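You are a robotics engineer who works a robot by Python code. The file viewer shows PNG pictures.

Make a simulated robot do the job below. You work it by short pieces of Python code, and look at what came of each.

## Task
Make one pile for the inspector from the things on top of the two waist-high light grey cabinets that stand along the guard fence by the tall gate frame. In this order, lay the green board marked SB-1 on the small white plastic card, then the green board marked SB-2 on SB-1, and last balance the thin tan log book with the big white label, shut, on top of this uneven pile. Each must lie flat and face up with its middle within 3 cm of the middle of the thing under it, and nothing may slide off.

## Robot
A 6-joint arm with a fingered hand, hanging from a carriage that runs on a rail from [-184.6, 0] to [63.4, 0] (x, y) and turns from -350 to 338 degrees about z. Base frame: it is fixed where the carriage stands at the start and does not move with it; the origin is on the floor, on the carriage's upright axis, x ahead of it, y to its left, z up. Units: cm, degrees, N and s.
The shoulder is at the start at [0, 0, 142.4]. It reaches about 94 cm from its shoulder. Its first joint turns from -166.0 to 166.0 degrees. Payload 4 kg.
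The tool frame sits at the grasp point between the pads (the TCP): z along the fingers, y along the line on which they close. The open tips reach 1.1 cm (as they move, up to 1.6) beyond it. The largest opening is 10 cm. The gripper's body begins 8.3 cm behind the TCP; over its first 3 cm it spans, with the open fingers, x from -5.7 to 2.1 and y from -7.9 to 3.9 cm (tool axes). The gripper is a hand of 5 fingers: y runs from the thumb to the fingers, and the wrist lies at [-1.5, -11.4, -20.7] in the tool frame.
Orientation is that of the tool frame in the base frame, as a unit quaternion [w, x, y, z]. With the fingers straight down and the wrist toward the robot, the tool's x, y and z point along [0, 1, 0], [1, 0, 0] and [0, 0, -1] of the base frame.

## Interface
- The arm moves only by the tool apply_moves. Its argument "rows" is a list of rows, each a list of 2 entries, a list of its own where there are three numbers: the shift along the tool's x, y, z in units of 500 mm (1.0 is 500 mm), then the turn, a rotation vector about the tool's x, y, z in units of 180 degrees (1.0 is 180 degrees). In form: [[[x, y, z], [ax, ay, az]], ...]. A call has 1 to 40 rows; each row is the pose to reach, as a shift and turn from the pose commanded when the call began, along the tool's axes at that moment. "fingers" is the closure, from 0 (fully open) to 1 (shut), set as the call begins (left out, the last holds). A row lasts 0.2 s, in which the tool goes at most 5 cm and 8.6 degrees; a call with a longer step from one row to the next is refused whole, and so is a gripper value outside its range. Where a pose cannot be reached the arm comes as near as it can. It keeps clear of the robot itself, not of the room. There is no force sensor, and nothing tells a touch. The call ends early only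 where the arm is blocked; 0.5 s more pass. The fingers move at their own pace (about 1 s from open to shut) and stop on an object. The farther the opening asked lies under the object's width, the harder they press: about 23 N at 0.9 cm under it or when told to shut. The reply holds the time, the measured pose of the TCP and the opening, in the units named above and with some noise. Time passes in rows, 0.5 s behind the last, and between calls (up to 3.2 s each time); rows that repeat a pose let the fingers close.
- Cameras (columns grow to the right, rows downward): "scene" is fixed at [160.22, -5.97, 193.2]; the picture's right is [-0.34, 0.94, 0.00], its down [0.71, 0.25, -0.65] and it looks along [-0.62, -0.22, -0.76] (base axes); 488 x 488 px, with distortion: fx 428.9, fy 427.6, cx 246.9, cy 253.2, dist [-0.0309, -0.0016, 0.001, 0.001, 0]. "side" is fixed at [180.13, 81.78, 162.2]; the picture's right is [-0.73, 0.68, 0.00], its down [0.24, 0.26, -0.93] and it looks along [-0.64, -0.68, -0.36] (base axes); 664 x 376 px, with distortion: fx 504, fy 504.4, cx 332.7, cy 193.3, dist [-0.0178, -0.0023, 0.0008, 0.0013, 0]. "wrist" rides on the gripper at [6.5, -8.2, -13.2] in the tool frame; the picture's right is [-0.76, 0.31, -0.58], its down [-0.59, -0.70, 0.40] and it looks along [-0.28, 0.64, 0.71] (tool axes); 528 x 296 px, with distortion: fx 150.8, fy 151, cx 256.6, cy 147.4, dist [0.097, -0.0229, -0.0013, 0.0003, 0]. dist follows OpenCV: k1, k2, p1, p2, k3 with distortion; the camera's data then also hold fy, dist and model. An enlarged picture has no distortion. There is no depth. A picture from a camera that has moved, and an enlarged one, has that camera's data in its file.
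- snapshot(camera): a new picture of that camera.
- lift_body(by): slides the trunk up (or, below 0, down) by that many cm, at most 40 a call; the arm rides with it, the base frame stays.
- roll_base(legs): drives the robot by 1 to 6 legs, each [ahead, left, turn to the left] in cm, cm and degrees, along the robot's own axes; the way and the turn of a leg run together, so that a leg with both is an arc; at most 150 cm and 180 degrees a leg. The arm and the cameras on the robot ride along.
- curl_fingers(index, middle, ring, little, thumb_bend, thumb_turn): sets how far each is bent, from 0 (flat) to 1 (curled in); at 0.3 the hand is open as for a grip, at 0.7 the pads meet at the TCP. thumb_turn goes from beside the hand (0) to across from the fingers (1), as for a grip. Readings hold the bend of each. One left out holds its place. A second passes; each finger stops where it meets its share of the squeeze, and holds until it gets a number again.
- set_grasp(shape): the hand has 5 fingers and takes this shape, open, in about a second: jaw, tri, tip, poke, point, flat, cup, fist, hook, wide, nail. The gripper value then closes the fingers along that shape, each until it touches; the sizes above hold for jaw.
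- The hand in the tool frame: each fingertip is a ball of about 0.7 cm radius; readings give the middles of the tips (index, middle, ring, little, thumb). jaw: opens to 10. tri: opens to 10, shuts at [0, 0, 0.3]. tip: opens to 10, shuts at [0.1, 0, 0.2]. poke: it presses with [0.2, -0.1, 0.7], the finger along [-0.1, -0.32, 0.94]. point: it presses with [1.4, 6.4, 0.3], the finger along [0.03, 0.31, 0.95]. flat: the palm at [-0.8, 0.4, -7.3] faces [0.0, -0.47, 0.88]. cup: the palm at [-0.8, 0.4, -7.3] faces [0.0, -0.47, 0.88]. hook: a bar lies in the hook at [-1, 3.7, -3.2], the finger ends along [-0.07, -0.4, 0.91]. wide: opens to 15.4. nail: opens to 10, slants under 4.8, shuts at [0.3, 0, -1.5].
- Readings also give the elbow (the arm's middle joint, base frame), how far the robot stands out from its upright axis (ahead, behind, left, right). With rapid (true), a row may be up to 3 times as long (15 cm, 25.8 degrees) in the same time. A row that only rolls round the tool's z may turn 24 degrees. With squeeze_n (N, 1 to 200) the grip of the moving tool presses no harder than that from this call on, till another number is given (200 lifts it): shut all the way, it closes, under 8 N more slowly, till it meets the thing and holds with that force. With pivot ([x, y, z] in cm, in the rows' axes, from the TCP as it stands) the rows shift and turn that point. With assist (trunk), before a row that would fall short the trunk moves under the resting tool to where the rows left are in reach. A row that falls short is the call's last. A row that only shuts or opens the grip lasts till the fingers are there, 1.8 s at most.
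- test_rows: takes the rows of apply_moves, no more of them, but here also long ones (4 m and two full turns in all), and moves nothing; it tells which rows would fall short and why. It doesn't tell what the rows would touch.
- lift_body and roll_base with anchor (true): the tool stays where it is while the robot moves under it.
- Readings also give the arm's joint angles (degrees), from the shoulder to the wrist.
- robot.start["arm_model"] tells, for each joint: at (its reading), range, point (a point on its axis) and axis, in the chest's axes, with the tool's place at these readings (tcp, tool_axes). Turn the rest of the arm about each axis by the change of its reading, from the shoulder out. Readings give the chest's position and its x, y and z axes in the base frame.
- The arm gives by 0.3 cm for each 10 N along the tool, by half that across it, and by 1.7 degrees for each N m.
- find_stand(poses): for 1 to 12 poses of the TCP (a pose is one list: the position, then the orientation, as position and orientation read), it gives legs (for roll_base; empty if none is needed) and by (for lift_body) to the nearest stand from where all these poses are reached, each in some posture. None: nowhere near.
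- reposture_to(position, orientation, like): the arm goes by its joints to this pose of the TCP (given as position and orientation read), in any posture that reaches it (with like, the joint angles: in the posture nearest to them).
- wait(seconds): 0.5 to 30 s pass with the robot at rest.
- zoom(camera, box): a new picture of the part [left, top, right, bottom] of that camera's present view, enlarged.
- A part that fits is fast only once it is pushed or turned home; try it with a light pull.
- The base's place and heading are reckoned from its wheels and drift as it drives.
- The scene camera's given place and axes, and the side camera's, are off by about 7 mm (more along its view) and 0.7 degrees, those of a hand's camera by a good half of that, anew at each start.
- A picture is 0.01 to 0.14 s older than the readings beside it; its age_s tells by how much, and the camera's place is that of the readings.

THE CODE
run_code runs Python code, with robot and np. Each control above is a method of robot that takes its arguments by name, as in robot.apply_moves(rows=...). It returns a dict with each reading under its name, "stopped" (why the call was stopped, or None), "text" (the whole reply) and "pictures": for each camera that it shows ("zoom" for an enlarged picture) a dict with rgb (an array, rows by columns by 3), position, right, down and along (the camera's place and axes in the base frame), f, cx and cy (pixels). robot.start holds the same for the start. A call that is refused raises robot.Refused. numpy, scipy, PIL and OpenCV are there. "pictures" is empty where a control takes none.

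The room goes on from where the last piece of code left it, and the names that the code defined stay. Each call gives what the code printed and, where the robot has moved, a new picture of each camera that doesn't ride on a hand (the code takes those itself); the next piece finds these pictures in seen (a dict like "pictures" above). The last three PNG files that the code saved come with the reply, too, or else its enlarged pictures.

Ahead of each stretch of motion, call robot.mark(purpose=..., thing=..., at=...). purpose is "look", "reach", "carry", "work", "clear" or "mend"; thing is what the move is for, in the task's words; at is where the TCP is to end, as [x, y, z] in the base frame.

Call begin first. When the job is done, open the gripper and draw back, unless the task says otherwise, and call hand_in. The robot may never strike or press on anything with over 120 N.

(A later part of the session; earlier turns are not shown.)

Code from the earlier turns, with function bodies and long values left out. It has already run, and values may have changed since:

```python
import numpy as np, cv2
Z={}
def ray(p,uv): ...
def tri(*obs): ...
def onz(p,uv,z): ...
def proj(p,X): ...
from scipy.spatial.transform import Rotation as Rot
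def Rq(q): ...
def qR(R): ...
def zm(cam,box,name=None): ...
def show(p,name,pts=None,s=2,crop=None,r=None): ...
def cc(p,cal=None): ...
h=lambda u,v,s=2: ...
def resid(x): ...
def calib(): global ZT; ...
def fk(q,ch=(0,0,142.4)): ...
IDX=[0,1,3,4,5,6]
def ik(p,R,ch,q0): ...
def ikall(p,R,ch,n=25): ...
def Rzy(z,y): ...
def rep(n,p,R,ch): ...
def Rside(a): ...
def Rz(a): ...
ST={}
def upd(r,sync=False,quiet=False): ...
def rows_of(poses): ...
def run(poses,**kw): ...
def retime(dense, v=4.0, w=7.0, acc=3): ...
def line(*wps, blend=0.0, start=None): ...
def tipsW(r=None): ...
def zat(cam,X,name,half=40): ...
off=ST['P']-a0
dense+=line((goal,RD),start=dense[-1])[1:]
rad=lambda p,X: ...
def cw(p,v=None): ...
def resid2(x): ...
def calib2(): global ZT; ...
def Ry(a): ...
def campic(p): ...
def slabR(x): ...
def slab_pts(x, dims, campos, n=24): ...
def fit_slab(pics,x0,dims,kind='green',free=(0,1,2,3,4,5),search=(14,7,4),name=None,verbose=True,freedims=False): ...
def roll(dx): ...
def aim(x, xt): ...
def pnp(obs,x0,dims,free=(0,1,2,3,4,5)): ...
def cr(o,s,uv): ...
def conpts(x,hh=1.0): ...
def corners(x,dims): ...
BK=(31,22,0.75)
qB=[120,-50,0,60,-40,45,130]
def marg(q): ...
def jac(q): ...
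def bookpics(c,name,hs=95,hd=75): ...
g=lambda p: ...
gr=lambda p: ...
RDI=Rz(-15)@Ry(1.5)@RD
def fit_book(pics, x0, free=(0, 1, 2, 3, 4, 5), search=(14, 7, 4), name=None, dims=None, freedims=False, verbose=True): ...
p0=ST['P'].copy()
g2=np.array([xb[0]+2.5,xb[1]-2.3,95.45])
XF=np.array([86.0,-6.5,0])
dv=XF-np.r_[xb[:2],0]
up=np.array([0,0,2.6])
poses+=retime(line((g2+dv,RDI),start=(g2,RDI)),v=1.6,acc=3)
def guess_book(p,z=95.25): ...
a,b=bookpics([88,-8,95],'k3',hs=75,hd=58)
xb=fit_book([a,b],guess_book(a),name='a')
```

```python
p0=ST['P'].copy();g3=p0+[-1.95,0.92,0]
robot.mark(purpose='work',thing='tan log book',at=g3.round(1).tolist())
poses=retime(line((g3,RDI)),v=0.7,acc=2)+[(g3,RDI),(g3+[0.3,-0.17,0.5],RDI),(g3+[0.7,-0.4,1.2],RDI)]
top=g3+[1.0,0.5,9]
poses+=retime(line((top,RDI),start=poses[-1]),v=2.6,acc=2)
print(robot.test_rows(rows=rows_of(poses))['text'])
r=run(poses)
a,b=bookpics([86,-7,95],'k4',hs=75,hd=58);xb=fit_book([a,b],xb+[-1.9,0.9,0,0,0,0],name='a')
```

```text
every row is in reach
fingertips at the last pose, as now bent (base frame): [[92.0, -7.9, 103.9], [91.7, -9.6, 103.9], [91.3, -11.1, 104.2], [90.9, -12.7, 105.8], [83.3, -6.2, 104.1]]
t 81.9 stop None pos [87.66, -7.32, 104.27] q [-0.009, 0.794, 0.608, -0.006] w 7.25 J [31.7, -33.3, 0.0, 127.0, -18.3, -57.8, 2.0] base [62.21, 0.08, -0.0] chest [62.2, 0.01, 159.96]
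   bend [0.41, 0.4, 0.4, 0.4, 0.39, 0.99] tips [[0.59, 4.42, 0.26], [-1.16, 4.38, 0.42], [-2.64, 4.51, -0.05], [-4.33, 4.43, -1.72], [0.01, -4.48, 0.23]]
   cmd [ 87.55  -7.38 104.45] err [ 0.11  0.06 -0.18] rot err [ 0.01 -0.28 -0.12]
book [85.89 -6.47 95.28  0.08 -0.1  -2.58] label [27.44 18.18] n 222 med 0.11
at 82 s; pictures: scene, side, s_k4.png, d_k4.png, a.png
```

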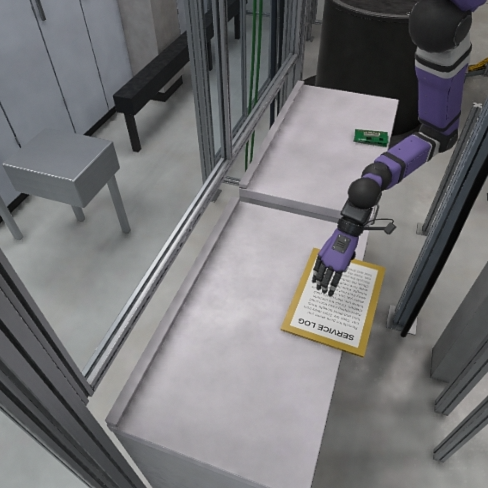

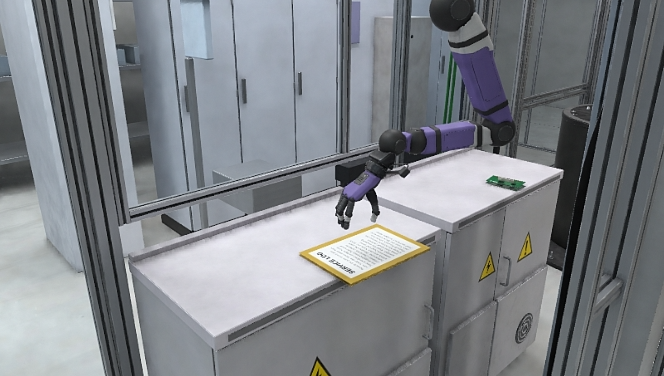

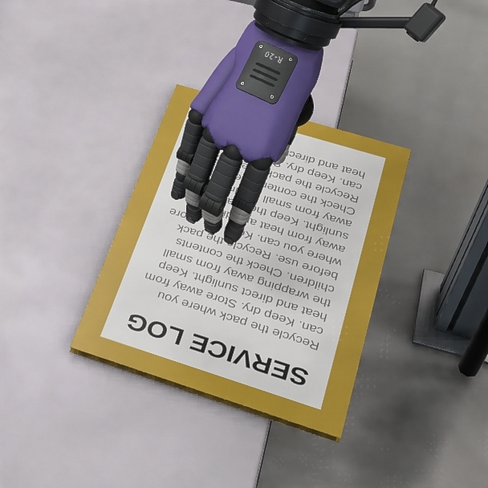

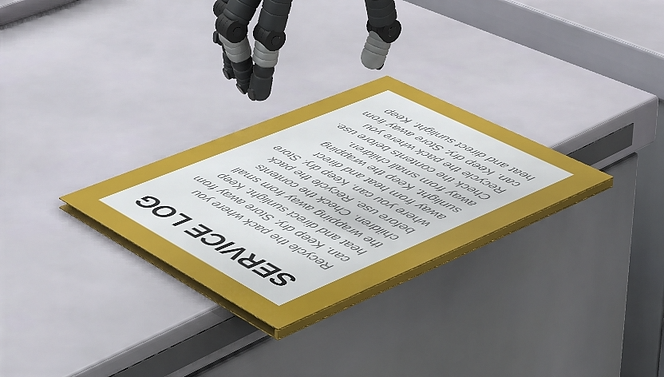

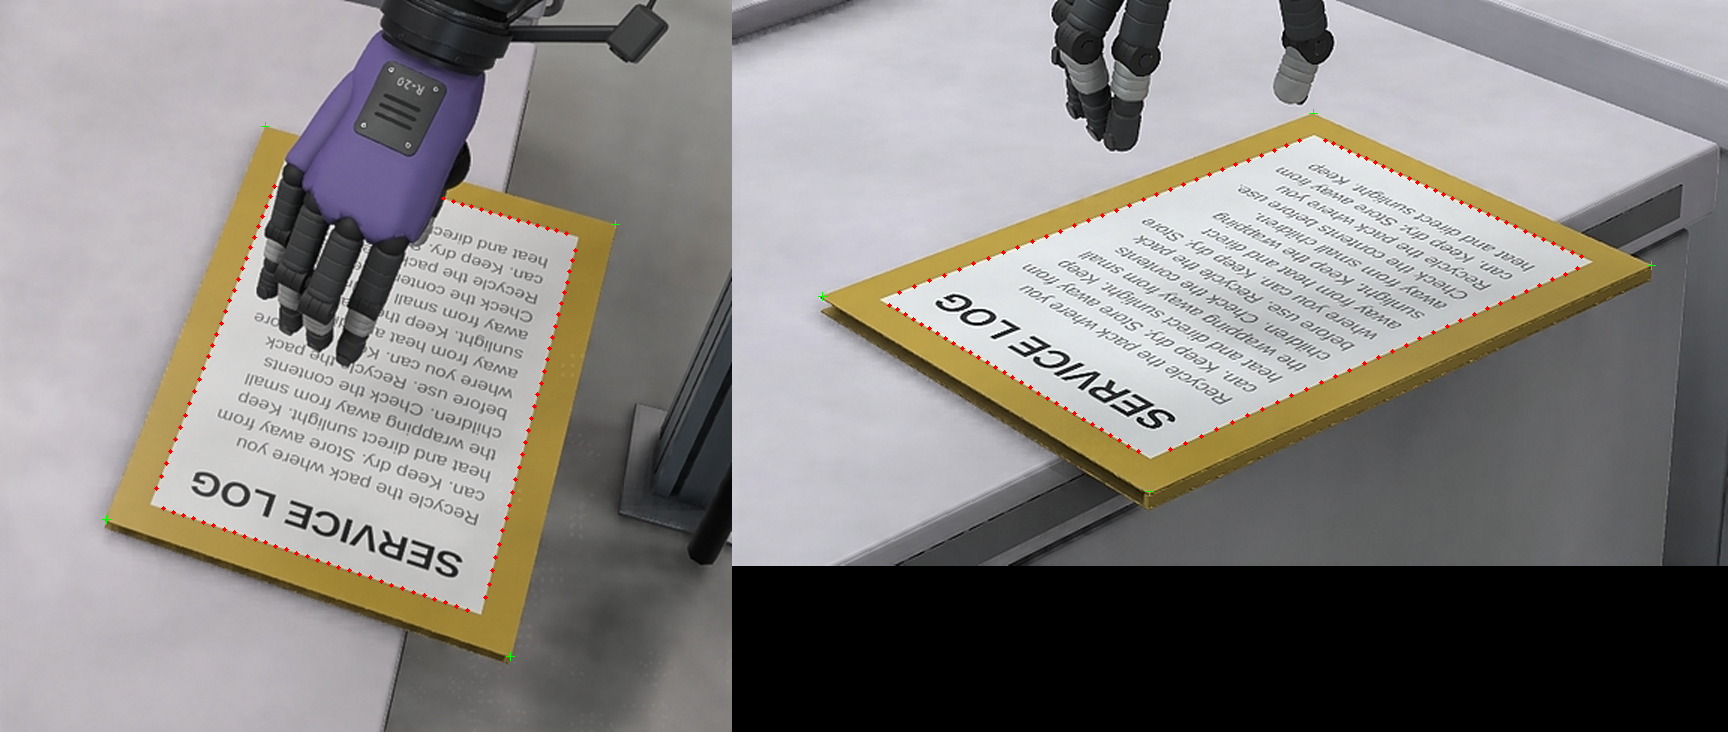

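```python
PSI,AA=17,21
RB=Rz(PSI)@Rside(AA);dB=Rz(PSI)@np.array([0,-1.,0]);xB=RB[:,0]
GB=np.r_[xb[:2],94.87]-8.45*dB+0.7*xB;print('grip',GB)
ch=np.array(ST['r']['chest position']);qn=np.array(ST['r']['joint angles'])
for zc in (151.5,152.5,153.5):
    for p in (GB-7.5*dB+[0,0,1.5],GB-7.0*dB,GB,GB+[0,0,3]):
        q,e=ik(p,RB,np.r_[ch[:2],zc],qB);print(zc,p,q[IDX].round(0),round(e,2))
PE=GB-7.5*dB+[0,0,1.5+7.5]
qe,e=ik(PE,RB,ch,qB);print(PE,qe,e)
HP=np.array([[0.6,4.4,1],[-4.3,4.4,-1],[0,-4.5,1.1],[-5.8,4,-8],[2.4,4,-8],[6.5,-8.2,-13.2],[-1.5,-11.4,-20.7]])
for f in np.linspace(0,1,11):
    p,R,pts=fk(qn+(qe-qn)*f,ch);W=p+HP@R.T;print(round(f,1),p.round(1),'low',W[:,2].min().round(1),'elbow',pts[3].round(0),'wrist',pts[5].round(0))
```

```text
grip [82.75  1.41 94.87]
151.5 [80.55  8.58 96.37] [101. -58.  58. -59.  58. 117.] 0.0
151.5 [80.7   8.1  94.87] [101. -54.  51. -63.  60. 112.] 0.0
151.5 [82.75  1.41 94.87] [109. -56.  65. -55.  46. 123.] 0.0
151.5 [82.75  1.41 97.87] [110. -62.  76. -52.  43. 127.] 0.0
152.5 [80.55  8.58 96.37] [101. -55.  52. -62.  60. 113.] 0.0
152.5 [80.7   8.1  94.87] [100. -47.  37. -73.  63. 101.] 0.03
152.5 [82.75  1.41 94.87] [109. -54.  61. -56.  48. 121.] 0.0
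152.5 [82.75  1.41 97.87] [109. -60.  73. -53.  44. 126.] 0.0
153.5 [80.55  8.58 96.37] [100. -50.  42. -70.  62. 105.] 0.0
153.5 [80.7   8.1  94.87] [100. -46.  37. -72.  63. 102.] 0.53
153.5 [82.75  1.41 94.87] [109. -51.  57. -58.  49. 118.] 0.0
153.5 [82.75  1.41 97.87] [109. -58.  69. -54.  45. 124.] 0.0
[ 80.55   8.58 103.87] [100.68 -54.97   0.    52.42 -62.    59.61 113.44] 2.8883615810325866e-14
0.0 [ 87.5  -7.3 104.3] low 103.2 elbow [ 48.   9. 127.] wrist [ 77.  -6. 125.]
0.1 [ 87.   -6.3 100.5] low 99.4 elbow [ 48.  12. 128.] wrist [ 74.  -6. 121.]
0.2 [86.5 -4.5 97.5] low 96.5 elbow [ 48.  14. 128.] wrist [ 72.  -5. 116.]
0.3 [86.1 -2.1 95.6] low 93.7 elbow [ 49.  17. 129.] wrist [ 69.  -2. 112.]
0.4 [86.   0.4 94.9] low 91.6 elbow [ 51.  19. 130.] wrist [ 67.   1. 109.]
0.5 [86.1  2.5 95.4] low 90.8 elbow [ 53.  21. 131.] wrist [ 65.   5. 106.]
0.6 [86.1  4.1 96.7] low 91.1 elbow [ 55.  23. 132.] wrist [ 65.  11. 105.]
0.7 [85.7  5.1 98.6] low 91.2 elbow [ 58.  25. 133.] wrist [ 65.  16. 104.]
0.8 [ 84.6   5.9 100.6] low 92.3 elbow [ 61.  26. 134.] wrist [ 67.  22. 104.]
0.9 [ 82.8   6.8 102.4] low 94.4 elbow [ 64.  27. 135.] wrist [ 71.  27. 105.]
1.0 [ 80.6   8.6 103.9] low 97.3 elbow [ 67.  28. 136.] wrist [ 75.  31. 107.]
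at 82 s; pictures: none, as the robot has not moved
```

```python
PE=GB-7.6*dB+[0,0,0.6+8.2];qe,e=ik(PE,RB,ch,qB);print(PE,qe,e)
def path(b1,b3,b5,n=41):
    return [qn+(qe-qn)*f+4*f*(1-f)*np.array([0,b1,0,b3,0,b5,0]) for f in np.linspace(0,1,n)]
best=[]
for b1 in (-15,-10,-5,0,5):
  for b3 in (10,15,20,25,30):
    for b5 in (-10,0,10):
        qs=path(b1,b3,b5);lo=1e9;L=0;pp=None
        for q in qs:
            p,R,pts=fk(q,ch);W=p+HP@R.T;m=W[:,1]<8
            if m.any(): lo=min(lo,W[m,2].min())
            if pp is not None: L+=np.linalg.norm(p-pp)
            pp=p
        if lo>100 and min(marg(q) for q in qs)>3: best.append((round(L,1),round(lo,1),b1,b3,b5))
best.sort();print(best[:5])
_,_,b1,b3,b5=best[0];qs=path(b1,b3,b5,201)
for q in qs[::20]:
    p,R,pts=fk(q,ch);J=jac(q);print(q[IDX].round(0),p.round(1),'wrist',(pts[5]-ch).round(0),'smin',np.linalg.svd(J)[1][-1].round(1),np.sign(np.linalg.det(J)))
off=ST['P']-fk(qn,ch)[0];print(off)
dense=[(fk(q,ch)[0]+off*(1-f),fk(q,ch)[1]) for q,f in zip(qs,np.linspace(0,1,len(qs)))]
poses=retime(dense,v=4,w=7.5);print(len(poses),robot.test_rows(rows=rows_of(poses))['text'])
```

```text
[ 80.52   8.67 103.67] [100.46 -54.08   0.    50.62 -63.24  60.22 112.02] 5.988844429187405e-14
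[]
Traceback (most recent call last):
  File "code55", line 17, in <module>
    _,_,b1,b3,b5=best[0];qs=path(b1,b3,b5,201)
                 ~~~~^^^
IndexError: list index out of range
at 82 s; pictures: none, as the robot has not moved
```

```python
HP=np.array([[0.6,3.2,1],[-4.3,3.2,-1],[0,-2.8,1.1],[-1,5,-3.5],[-5,4,-5],[-5.8,4,-8],[2.4,4,-8],[6.5,-8.2,-13.2],[-1.5,-11.4,-20.7]])
best=[]
for b1 in (-15,-10,-5,0,5):
  for b3 in (10,15,20,25,30):
    for b5 in (-10,0,10):
        qs=path(b1,b3,b5);lo=1e9;L=0;pp=None
        for q in qs:
            p,R,pts=fk(q,ch);W=p+HP@R.T;m=W[:,1]<6.5
            if m.any(): lo=min(lo,W[m,2].min())
            if pp is not None: L+=np.linalg.norm(p-pp)
            pp=p
        if lo>99.5 and min(marg(q) for q in qs)>3: best.append((round(L,1),round(lo,1),b1,b3,b5))
best.sort();print(np.array(best[:5]))
_,_,b1,b3,b5=best[0];qs=path(b1,b3,b5,201)
for q in qs[::20]:
    p,R,pts=fk(q,ch);J=jac(q);print(q[IDX].round(0),p.round(1),'wrist',(pts[5]-ch).round(0),'smin',np.linalg.svd(J)[1][-1].round(1),np.sign(np.linalg.det(J)))
off=ST['P']-fk(qn,ch)[0];print(off)
dense=[(fk(q,ch)[0]+off*(1-f),fk(q,ch)[1]) for q,f in zip(qs,np.linspace(0,1,len(qs)))]
poses=retime(dense,v=4,w=7.5);print(len(poses),robot.test_rows(rows=rows_of(poses))['text'])
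```

```text
[[ 22.2 101.2 -15.   20.   10. ]
 [ 22.5 100.7 -15.   25.    0. ]
 [ 22.9 100.1 -15.   15.   10. ]
 [ 23.6  99.9 -15.   20.    0. ]
 [ 23.8 100.8 -15.   30.  -10. ]]
[ 32. -33. 127. -18. -58.   2.] [ 87.5  -7.3 104.3] wrist [ 14.  -6. -35.] smin 2.6 -1.0
[ 39. -41. 127. -23. -42.  13.] [ 86.5  -5.3 104.5] wrist [ 10.  -4. -37.] smin 1.8 -1.0
[ 45. -47. 125. -27. -28.  24.] [ 86.   -2.8 105.1] wrist [  7.  -2. -39.] smin 0.2 1.0
[ 52. -52. 121. -32. -14.  35.] [ 85.7  -0.2 106. ] wrist [  4.   2. -41.] smin 2.6 1.0
[ 59. -56. 116. -36.  -1.  46.] [ 85.6   2.2 107.2] wrist [  2.   5. -43.] smin 5.3 1.0
[ 66. -59. 109. -41.  11.  57.] [ 85.4   4.1 108.2] wrist [  1.  10. -45.] smin 8.1 1.0
[ 73. -60. 100. -45.  23.  68.] [ 85.1   5.4 108.8] wrist [  1.  15. -47.] smin 10.4 1.0
[ 80. -60.  90. -50.  33.  79.] [ 84.3   6.2 108.9] wrist [  3.  19. -49.] smin 9.8 1.0
[ 87. -60.  79. -54.  43.  90.] [ 83.2   6.8 108. ] wrist [  5.  24. -51.] smin 7.7 1.0
[ 94. -57.  65. -59.  52. 101.] [ 81.8   7.6 106.3] wrist [  8.  28. -52.] smin 5.2 1.0
[100. -54.  51. -63.  60. 112.] [ 80.5   8.7 103.7] wrist [ 13.  31. -53.] smin 2.3 1.0
[ 0.04 -0.03  0.16]
31 would fall short: row 26, 27, 28, 29, 30, 31 (row 26: joint 2 at its end (1 is at the shoulder); short by 0.4 cm and 190.0 degrees; another posture of the arm reaches the last pose; with assist the robot looks for a place from which the rows are in reach)
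fingertips at the last pose, as now bent (base frame): [[80.6, 6.8, 99.5], [82.2, 7.2, 99.5], [83.7, 8.0, 99.3], [84.8, 9.9, 98.7], [80.2, 10.1, 107.8]]
at 82 s; pictures: scene, side
```

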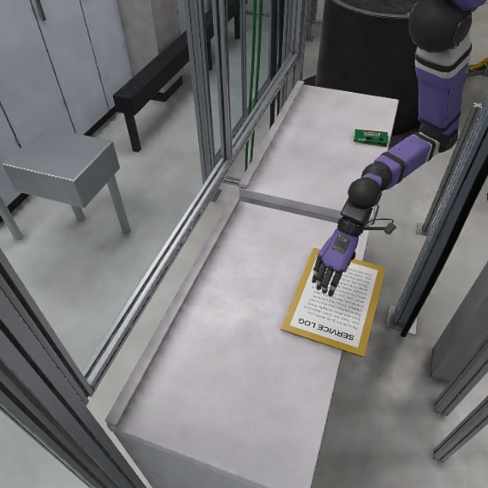

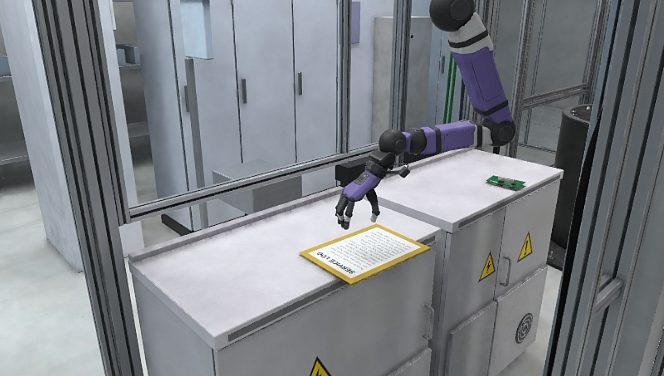

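```python
def rows_of(poses):
    out=[];prev=np.zeros(3)
    for p,R in poses:
        v=Rot.from_matrix(ST['R'].T@R).as_rotvec();n=np.linalg.norm(v)
        if n>1e-6:
            v2=v*(n-2*np.pi)/n
            if np.linalg.norm(v2-prev)<np.linalg.norm(v-prev): v=v2
        prev=v;out.append([(ST['R'].T@(p-ST['P'])/50).tolist(),(v/np.pi).tolist()])
    return out
rw=rows_of(poses);print(np.array([r_[1] for r_ in rw])[[10,20,24,25,26,30]],np.linalg.norm(rw[-1][1])*180)
try: print(robot.test_rows(rows=rw)['text'])
except robot.Refused as e: print('refused',e)
print(robot.test_rows(rows=rw[:18])['text'])
```

```text
[[-0.16  0.29  0.25]
 [-0.29  0.61  0.47]
 [-0.36  0.73  0.54]
 [-0.38  0.77  0.55]
 [-0.41  0.8   0.57]
 [-0.49  0.89  0.6 ]] 212.49719819825108
every row is in reach
fingertips at the last pose, as now bent (base frame): [[80.6, 6.8, 99.5], [82.2, 7.2, 99.5], [83.7, 8.0, 99.3], [84.8, 9.9, 98.7], [80.2, 10.1, 107.8]]
every row is in reach
fingertips at the last pose, as now bent (base frame): [[85.3, 1.5, 107.7], [85.4, 2.1, 106.1], [85.0, 2.7, 104.6], [83.5, 3.3, 103.1], [85.0, 9.9, 110.6]]
at 82 s; pictures: scene, side
```

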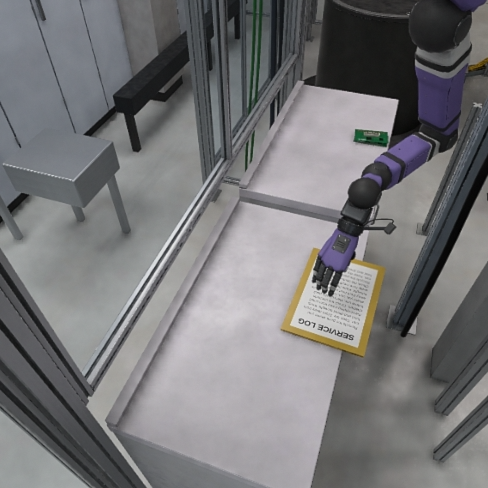

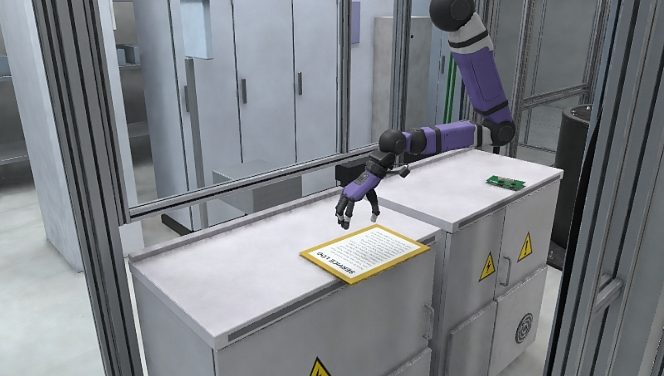

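```python
robot.mark(purpose='reach',thing='tan log book',at=GB.round(1).tolist())
r=run(poses,fingers=0.64);print(r['elbow'],tipsW())
c=np.array([82,6,100]);b=zat('side',c,'d_g1',half=60);a=zat('scene',c,'s_g1',half=70);T=tipsW()
show(b,'b',proj(cc(b),T));show(a,'a',proj(cc(a),T),s=1.5)
```

```text
t 88.5 stop None pos [80.68, 8.73, 103.4] q [-0.122, 0.079, -0.561, 0.815] w 3.68 J [100.5, -53.2, 0.0, 48.8, -64.4, 60.7, 111.1] base [62.21, 0.08, -0.0] chest [62.21, -0.0, 159.95]
   bend [0.56, 0.56, 0.56, 0.57, 0.55, 1.0] tips [[0.62, 2.61, 0.39], [-1.06, 2.55, 0.33], [-2.68, 2.5, 0.07], [-4.31, 2.75, -1.16], [0.03, -2.58, 0.29]]
   cmd [ 80.52   8.67 103.67] err [ 0.16  0.06 -0.27] rot err [ 0.15 -0.44 -0.29]
[67.44, 27.21, 134.76] [[ 80.48   7.31 101.1 ]
 [ 82.06   7.87 101.15]
 [ 83.54   8.59 101.11]
 [ 84.8   10.07 100.45]
 [ 80.44   9.34 105.91]]
at 88 s; pictures: scene, side, s_g1.png, b.png, a.png
```

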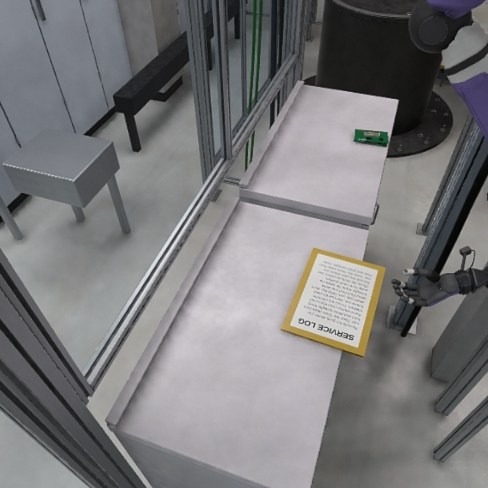

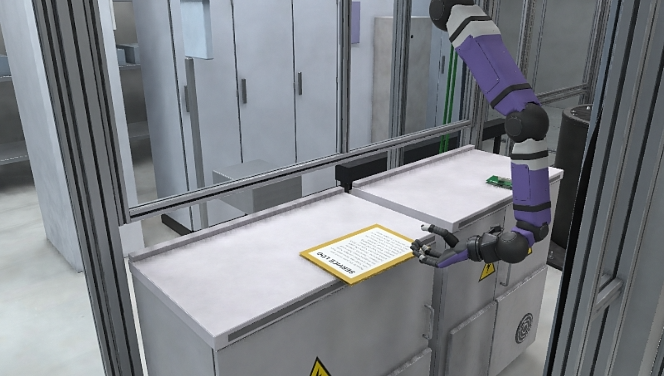

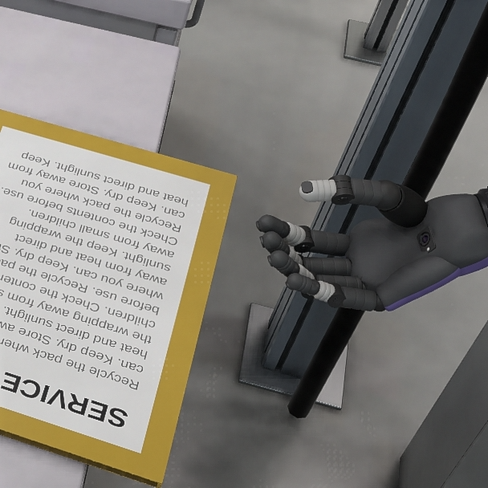

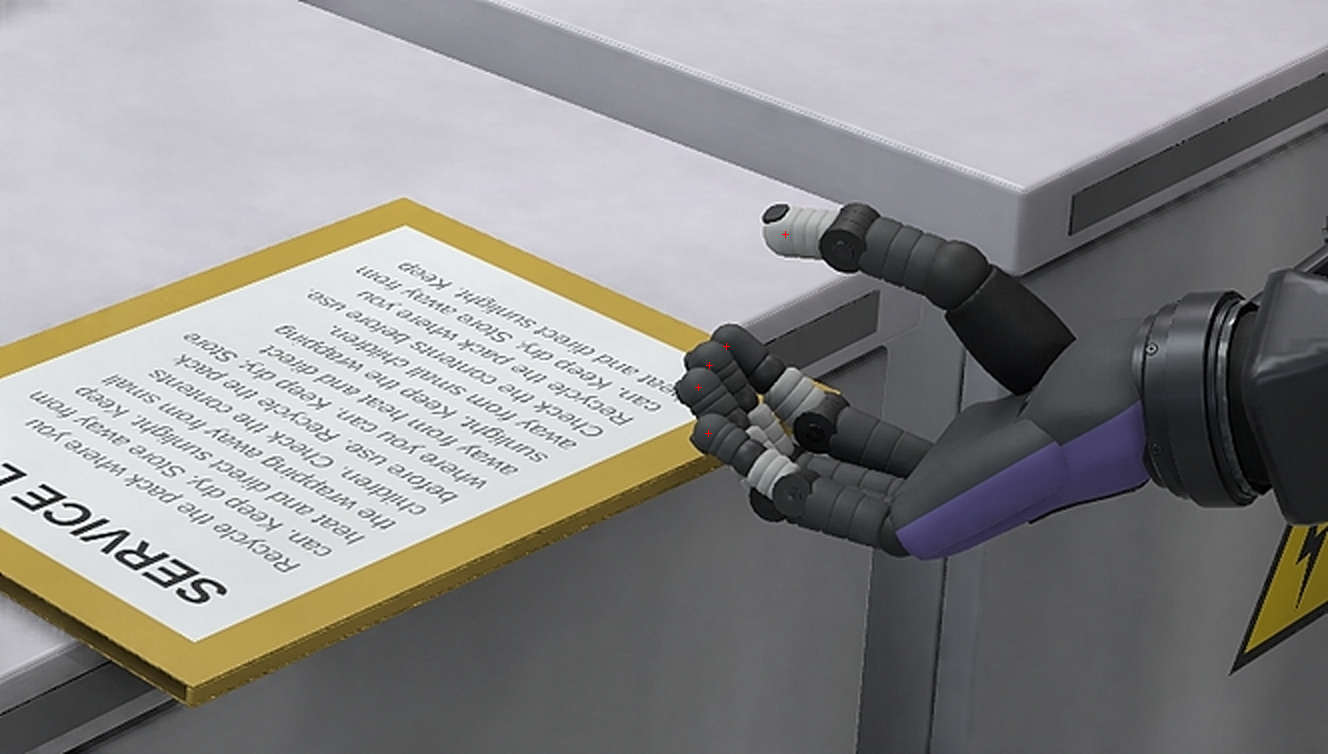

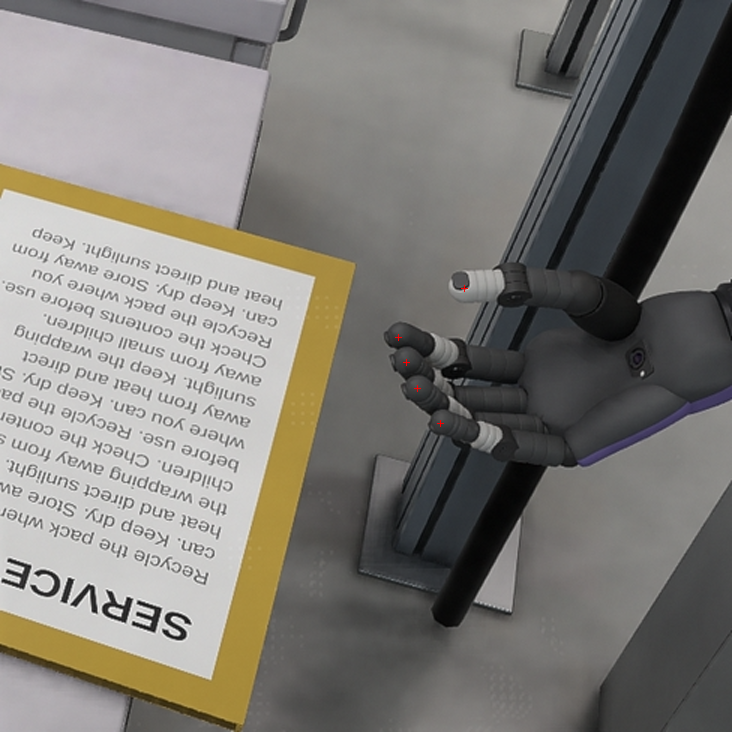

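```python
p=cc(Z['s_g1'])
for uv in [(252,304),(341,408),(239,381),(262,366),(300,379),(274,335),(298,415)]: print(uv,onz(p,uv,1.0))
c0=ST['r']['chest position'][2]
r=upd(robot.lift_body(by=-8.2));ST['P']=ST['P']+[0,0,r['chest position'][2]-c0];print(ST['P'],tipsW())
c=np.array([82,5,95]);b=zat('side',c,'d_g2',half=45);a=zat('scene',c,'s_g2',half=55);T=tipsW()
show(b,'b',proj(cc(b),T));show(a,'a',proj(cc(a),T),s=1.5)
w=robot.snapshot(camera='wrist')['pictures']['wrist'];u,v=proj(cw(w),c)[0]
wz=zm('wrist',[u-130,v-73,u+130,v+73],'w_g2');show(wz,'c',proj(cw(wz),np.r_[T,corners(xb,np.array(BK))]))
```

```text
(252, 304) [10.61 22.    1.  ]
(341, 408) [25.11 36.65  1.  ]
(239, 381) [25.35 21.86  1.  ]
(262, 366) [21.56 24.8   1.  ]
(300, 379) [22.01 30.44  1.  ]
(274, 335) [15.33 25.88  1.  ]
(298, 415) [28.38 30.79  1.  ]
t 90.0 stop None pos [80.66, 8.66, 95.43] q [-0.122, 0.079, -0.561, 0.815] w 3.68 J [100.4, -53.0, 0.0, 48.6, -64.6, 60.8, 110.8] base [62.21, 0.08, -0.0] chest [62.39, 0.09, 151.88]
   bend [0.56, 0.56, 0.56, 0.57, 0.55, 1.0] tips [[0.62, 2.61, 0.39], [-1.06, 2.55, 0.33], [-2.68, 2.5, 0.07], [-4.31, 2.75, -1.16], [0.03, -2.58, 0.29]]
[80.52  8.67 95.6 ] [[80.46  7.24 93.13]
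 [82.04  7.8  93.18]
 [83.52  8.52 93.14]
 [84.78 10.   92.48]
 [80.42  9.27 97.94]]
at 90 s; pictures: scene, side, a.png, w_g2.png, c.png
```

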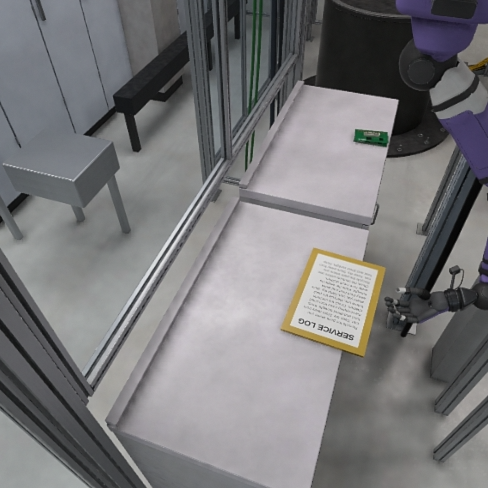

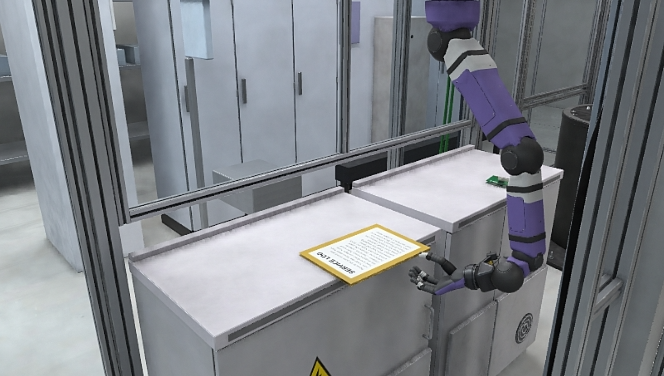

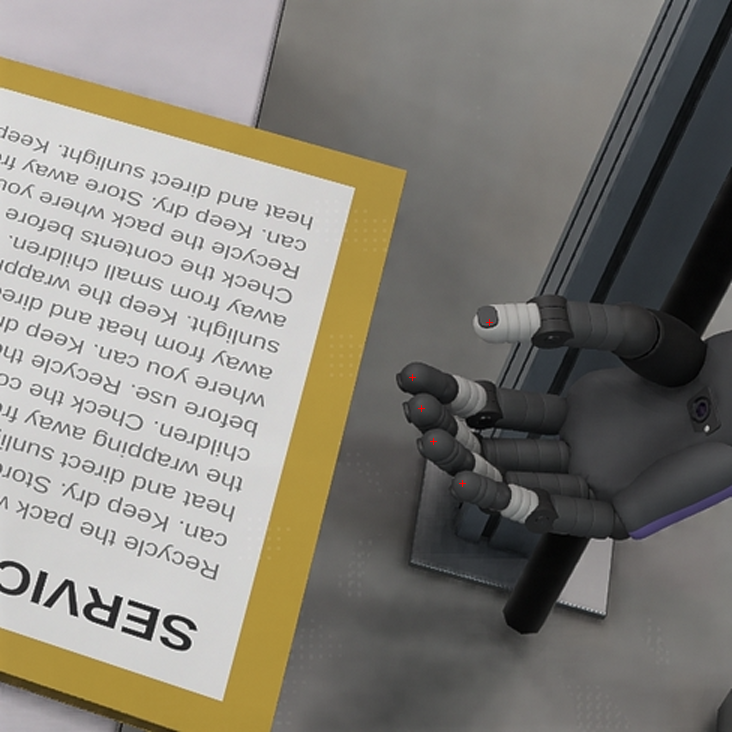

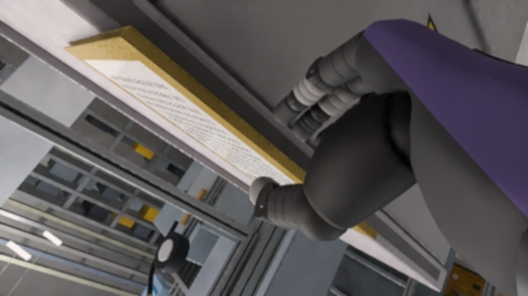

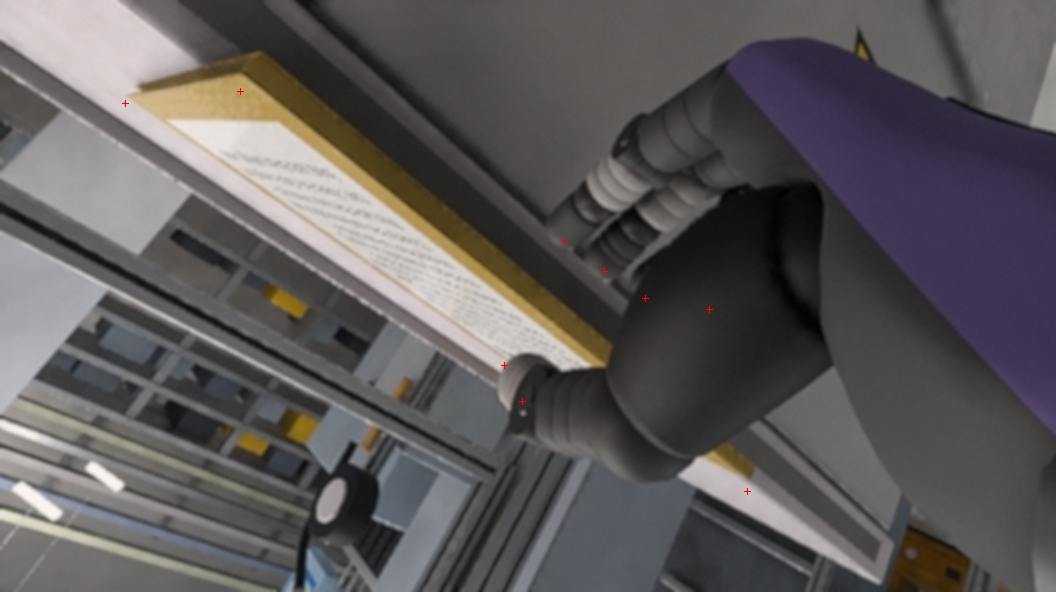

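```python
bias=np.array([0.14,0.0,-0.12])
g=GB-bias
poses=retime(line((g-3*dB+[0,0,0.1],RB),(g,RB),blend=1.0),v=1.5,acc=3)
print(robot.test_rows(rows=rows_of(poses))['text'])
r=run(poses,fingers=0.70);T=tipsW();print(T)
c=np.array([83,3,95]);b=zat('side',c,'d_g3',half=45);a=zat('scene',c,'s_g3',half=55)
show(b,'b',proj(cc(b),T));show(a,'a',proj(cc(a),T),s=1.5)
w=robot.snapshot(camera='wrist')['pictures']['wrist'];u,v=proj(cw(w),c)[0]
wz=zm('wrist',[u-130,v-73,u+130,v+73],'w_g3');show(wz,'c',proj(cw(wz),np.r_[T,corners(xb,np.array(BK))]))
```

```text
every row is in reach
fingertips at the last pose, as now bent (base frame): [[82.5, 0.1, 92.5], [84.1, 0.5, 92.5], [85.6, 1.3, 92.4], [86.8, 2.8, 91.8], [82.5, 2.1, 97.2]]
t 92.1 stop None pos [82.63, 1.31, 94.7] q [-0.122, 0.079, -0.561, 0.815] w 2.92 J [108.8, -55.2, 0.0, 63.6, -55.3, 47.0, 122.6] base [62.21, 0.08, -0.0] chest [62.4, 0.1, 151.88]
   bend [0.58, 0.58, 0.58, 0.58, 0.58, 1.0] tips [[0.67, 2.15, 0.43], [-1.08, 2.17, 0.4], [-2.65, 2.19, 0.17], [-4.22, 2.39, -1.1], [-0.05, -2.26, 0.29]]
   cmd [82.61  1.41 94.99] err [ 0.02 -0.1  -0.29] rot err [ 0.15 -0.44 -0.29]
[[82.34 -0.   92.84]
 [84.01  0.52 92.83]
 [85.45  1.17 92.74]
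 [86.64  2.69 92.11]
 [82.51  1.84 96.91]]
at 92 s; pictures: scene, side, a.png, w_g3.png, c.png
```

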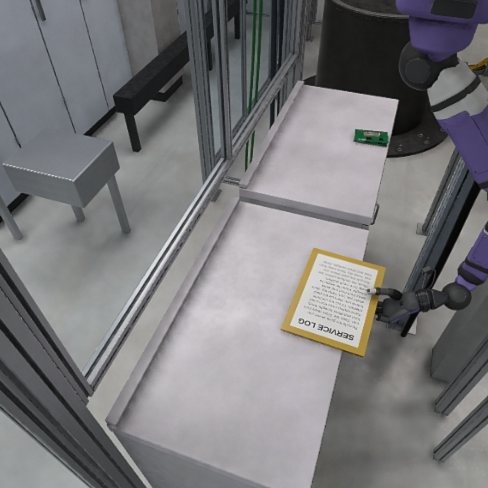

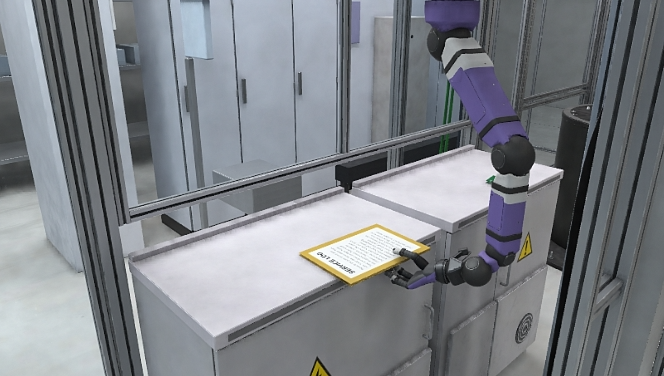

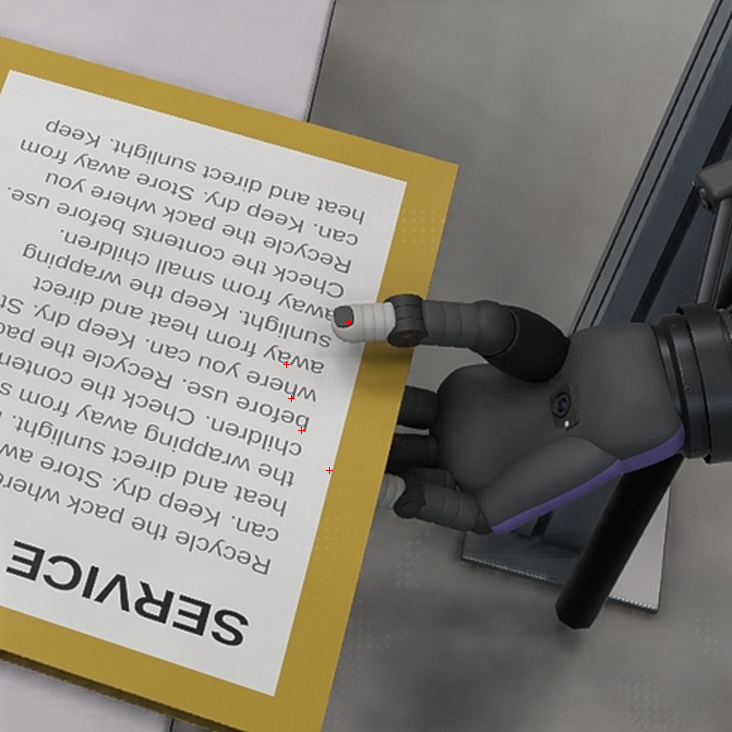

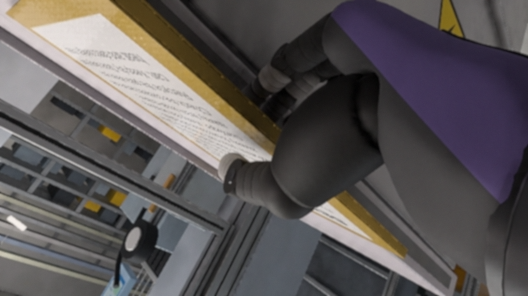

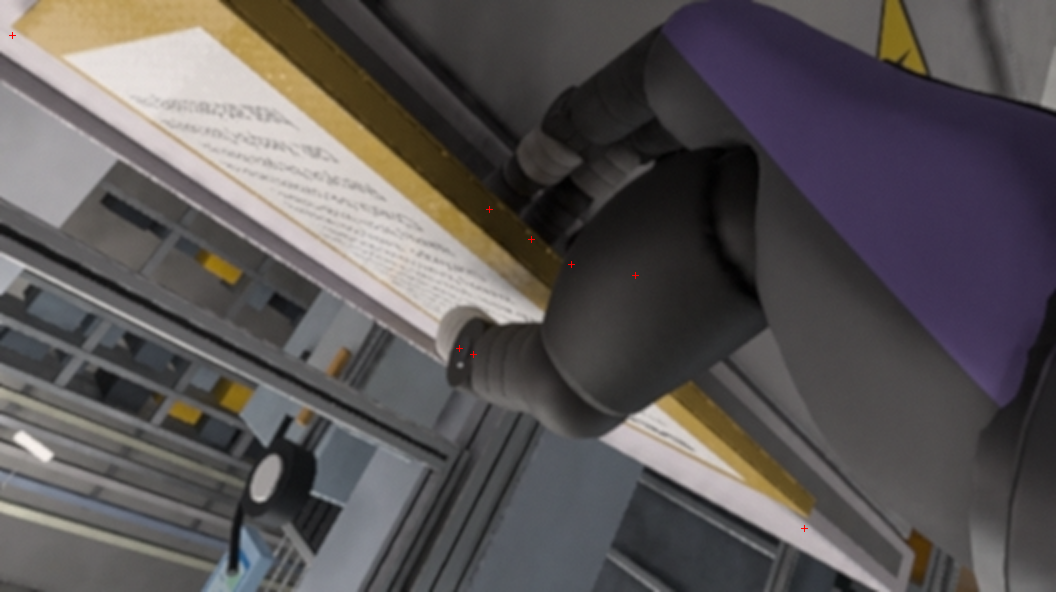

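```python
r=run([(ST['P'],RB)],fingers=1.0);T=tipsW();print(T)
a,b=bookpics([85,-4,95],'k5',hs=80,hd=62);xk=fit_book([a,b],xb,name='a',search=(25,10,4))
b=zat('side',[83,3,95],'d_g4',half=30);show(b,'b',proj(cc(b),T))
w=robot.snapshot(camera='wrist')['pictures']['wrist'];u,v=proj(cw(w),c)[0]
wz=zm('wrist',[u-90,v-50,u+90,v+50],'w_g4');show(wz,'c',proj(cw(wz),T))
```

```text
t 94.0 stop None pos [82.46, 1.4, 94.67] q [-0.12, 0.082, -0.563, 0.814] w 0.73 J [108.9, -55.5, 0.0, 64.2, -54.8, 46.8, 122.8] base [62.21, 0.08, -0.0] chest [62.4, 0.1, 151.88]
   bend [0.7, 0.68, 0.7, 0.7, 0.67, 1.0] tips [[0.52, 0.81, 0.17], [-1.13, 0.89, 0.44], [-2.65, 0.77, 0.04], [-4.3, 0.86, -1.18], [0.0, -0.99, 0.2]]
   cmd [82.61  1.41 94.99] err [-0.15 -0.01 -0.32] rot err [ 0.34  0.01 -0.29]
[[82.09  0.82 93.97]
 [83.75  1.03 93.99]
 [85.09  1.87 93.97]
 [86.35  3.4  93.46]
 [82.41  1.56 95.67]]
book [85.89 -6.47 95.27  0.01 -0.1  -2.59] label [27.44 18.18] n 231 med 0.09
at 94 s; pictures: scene, side, b.png, w_g4.png, c.png
```

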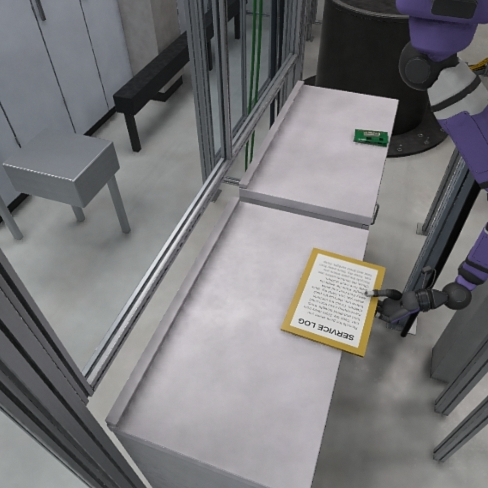

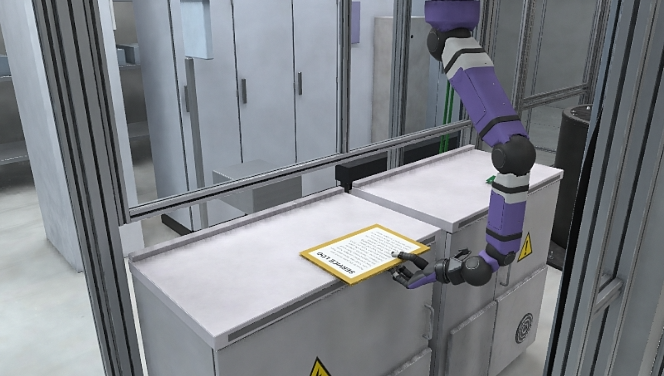

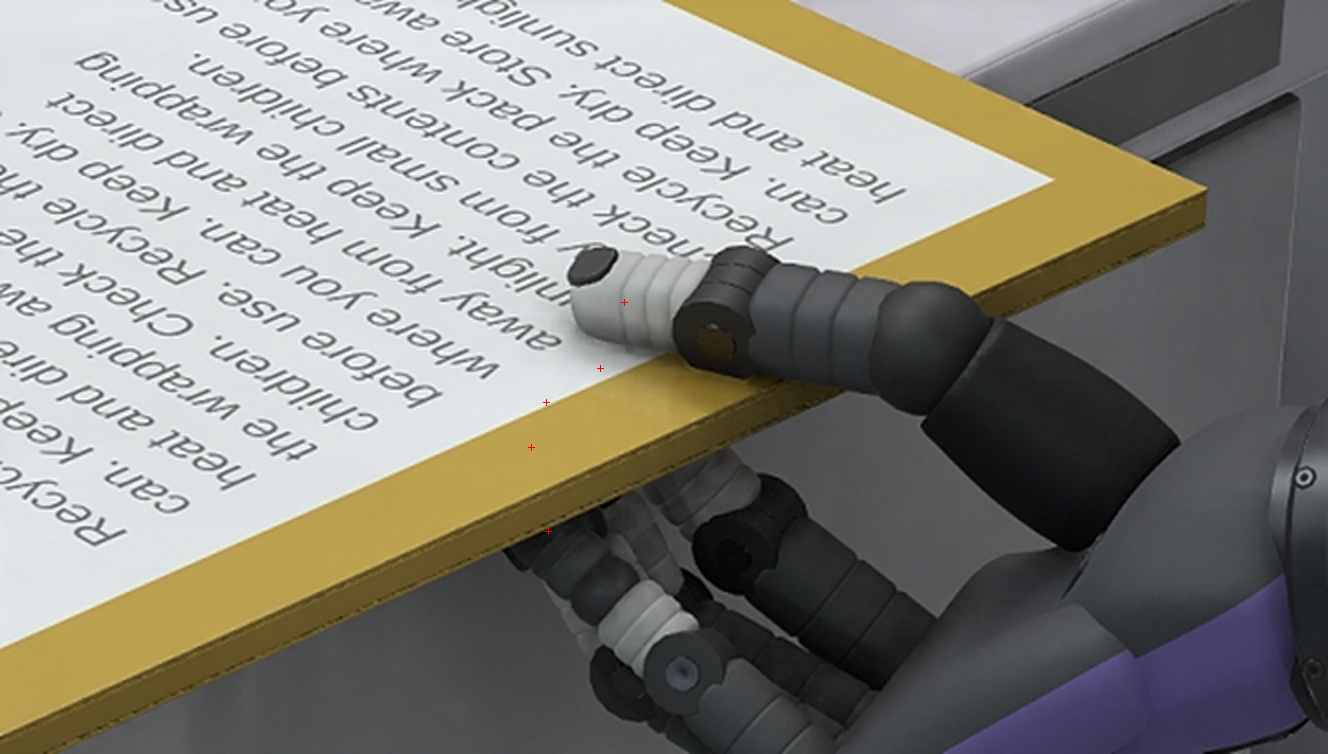

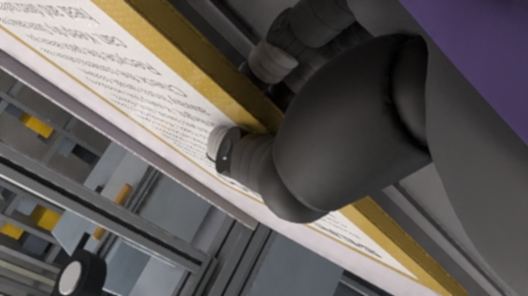

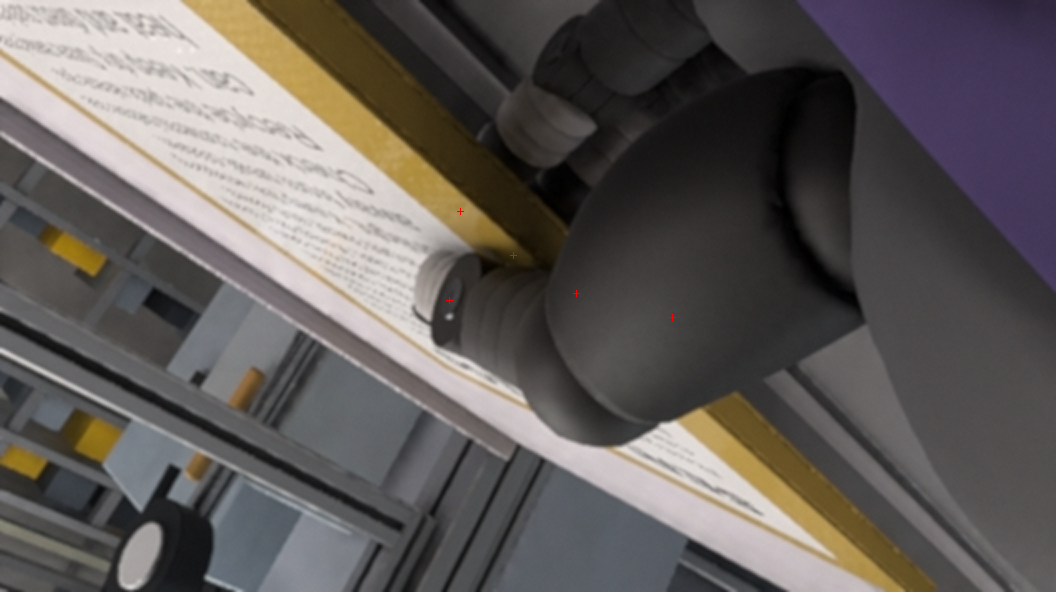

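```python
robot.mark(purpose='carry',thing='tan log book',at=[1.8,0.5,97.4])
p0=ST['P'].copy()
r=run(retime(line((p0+[0,0,3.0],RB)),v=0.8,acc=3));T=tipsW();print(T)
a,b=bookpics([85,-5,97],'k6',hs=80,hd=62)
show(a,'a',s=1.5);show(b,'b',s=1.5)
```

```text
t 95.7 stop None pos [82.7, 1.38, 97.73] q [-0.122, 0.08, -0.561, 0.815] w 0.33 J [109.2, -61.1, 0.0, 73.8, -52.3, 44.2, 126.9] base [62.21, 0.08, -0.0] chest [62.39, 0.1, 151.88]
   bend [0.68, 0.69, 0.71, 0.7, 0.67, 1.0] tips [[0.59, 0.94, 0.24], [-0.95, 0.89, 0.36], [-2.63, 0.53, -0.06], [-4.3, 0.86, -1.18], [0.24, -0.97, 0.17]]
   cmd [82.61  1.41 97.99] err [ 0.09 -0.03 -0.26] rot err [ 0.13 -0.35 -0.23]
[[82.3   0.67 96.93]
 [83.8   1.03 97.03]
 [85.26  2.01 97.23]
 [86.6   3.38 96.53]
 [82.41  1.49 98.7 ]]
at 96 s; pictures: scene, side, d_k6.png, a.png, b.png
```

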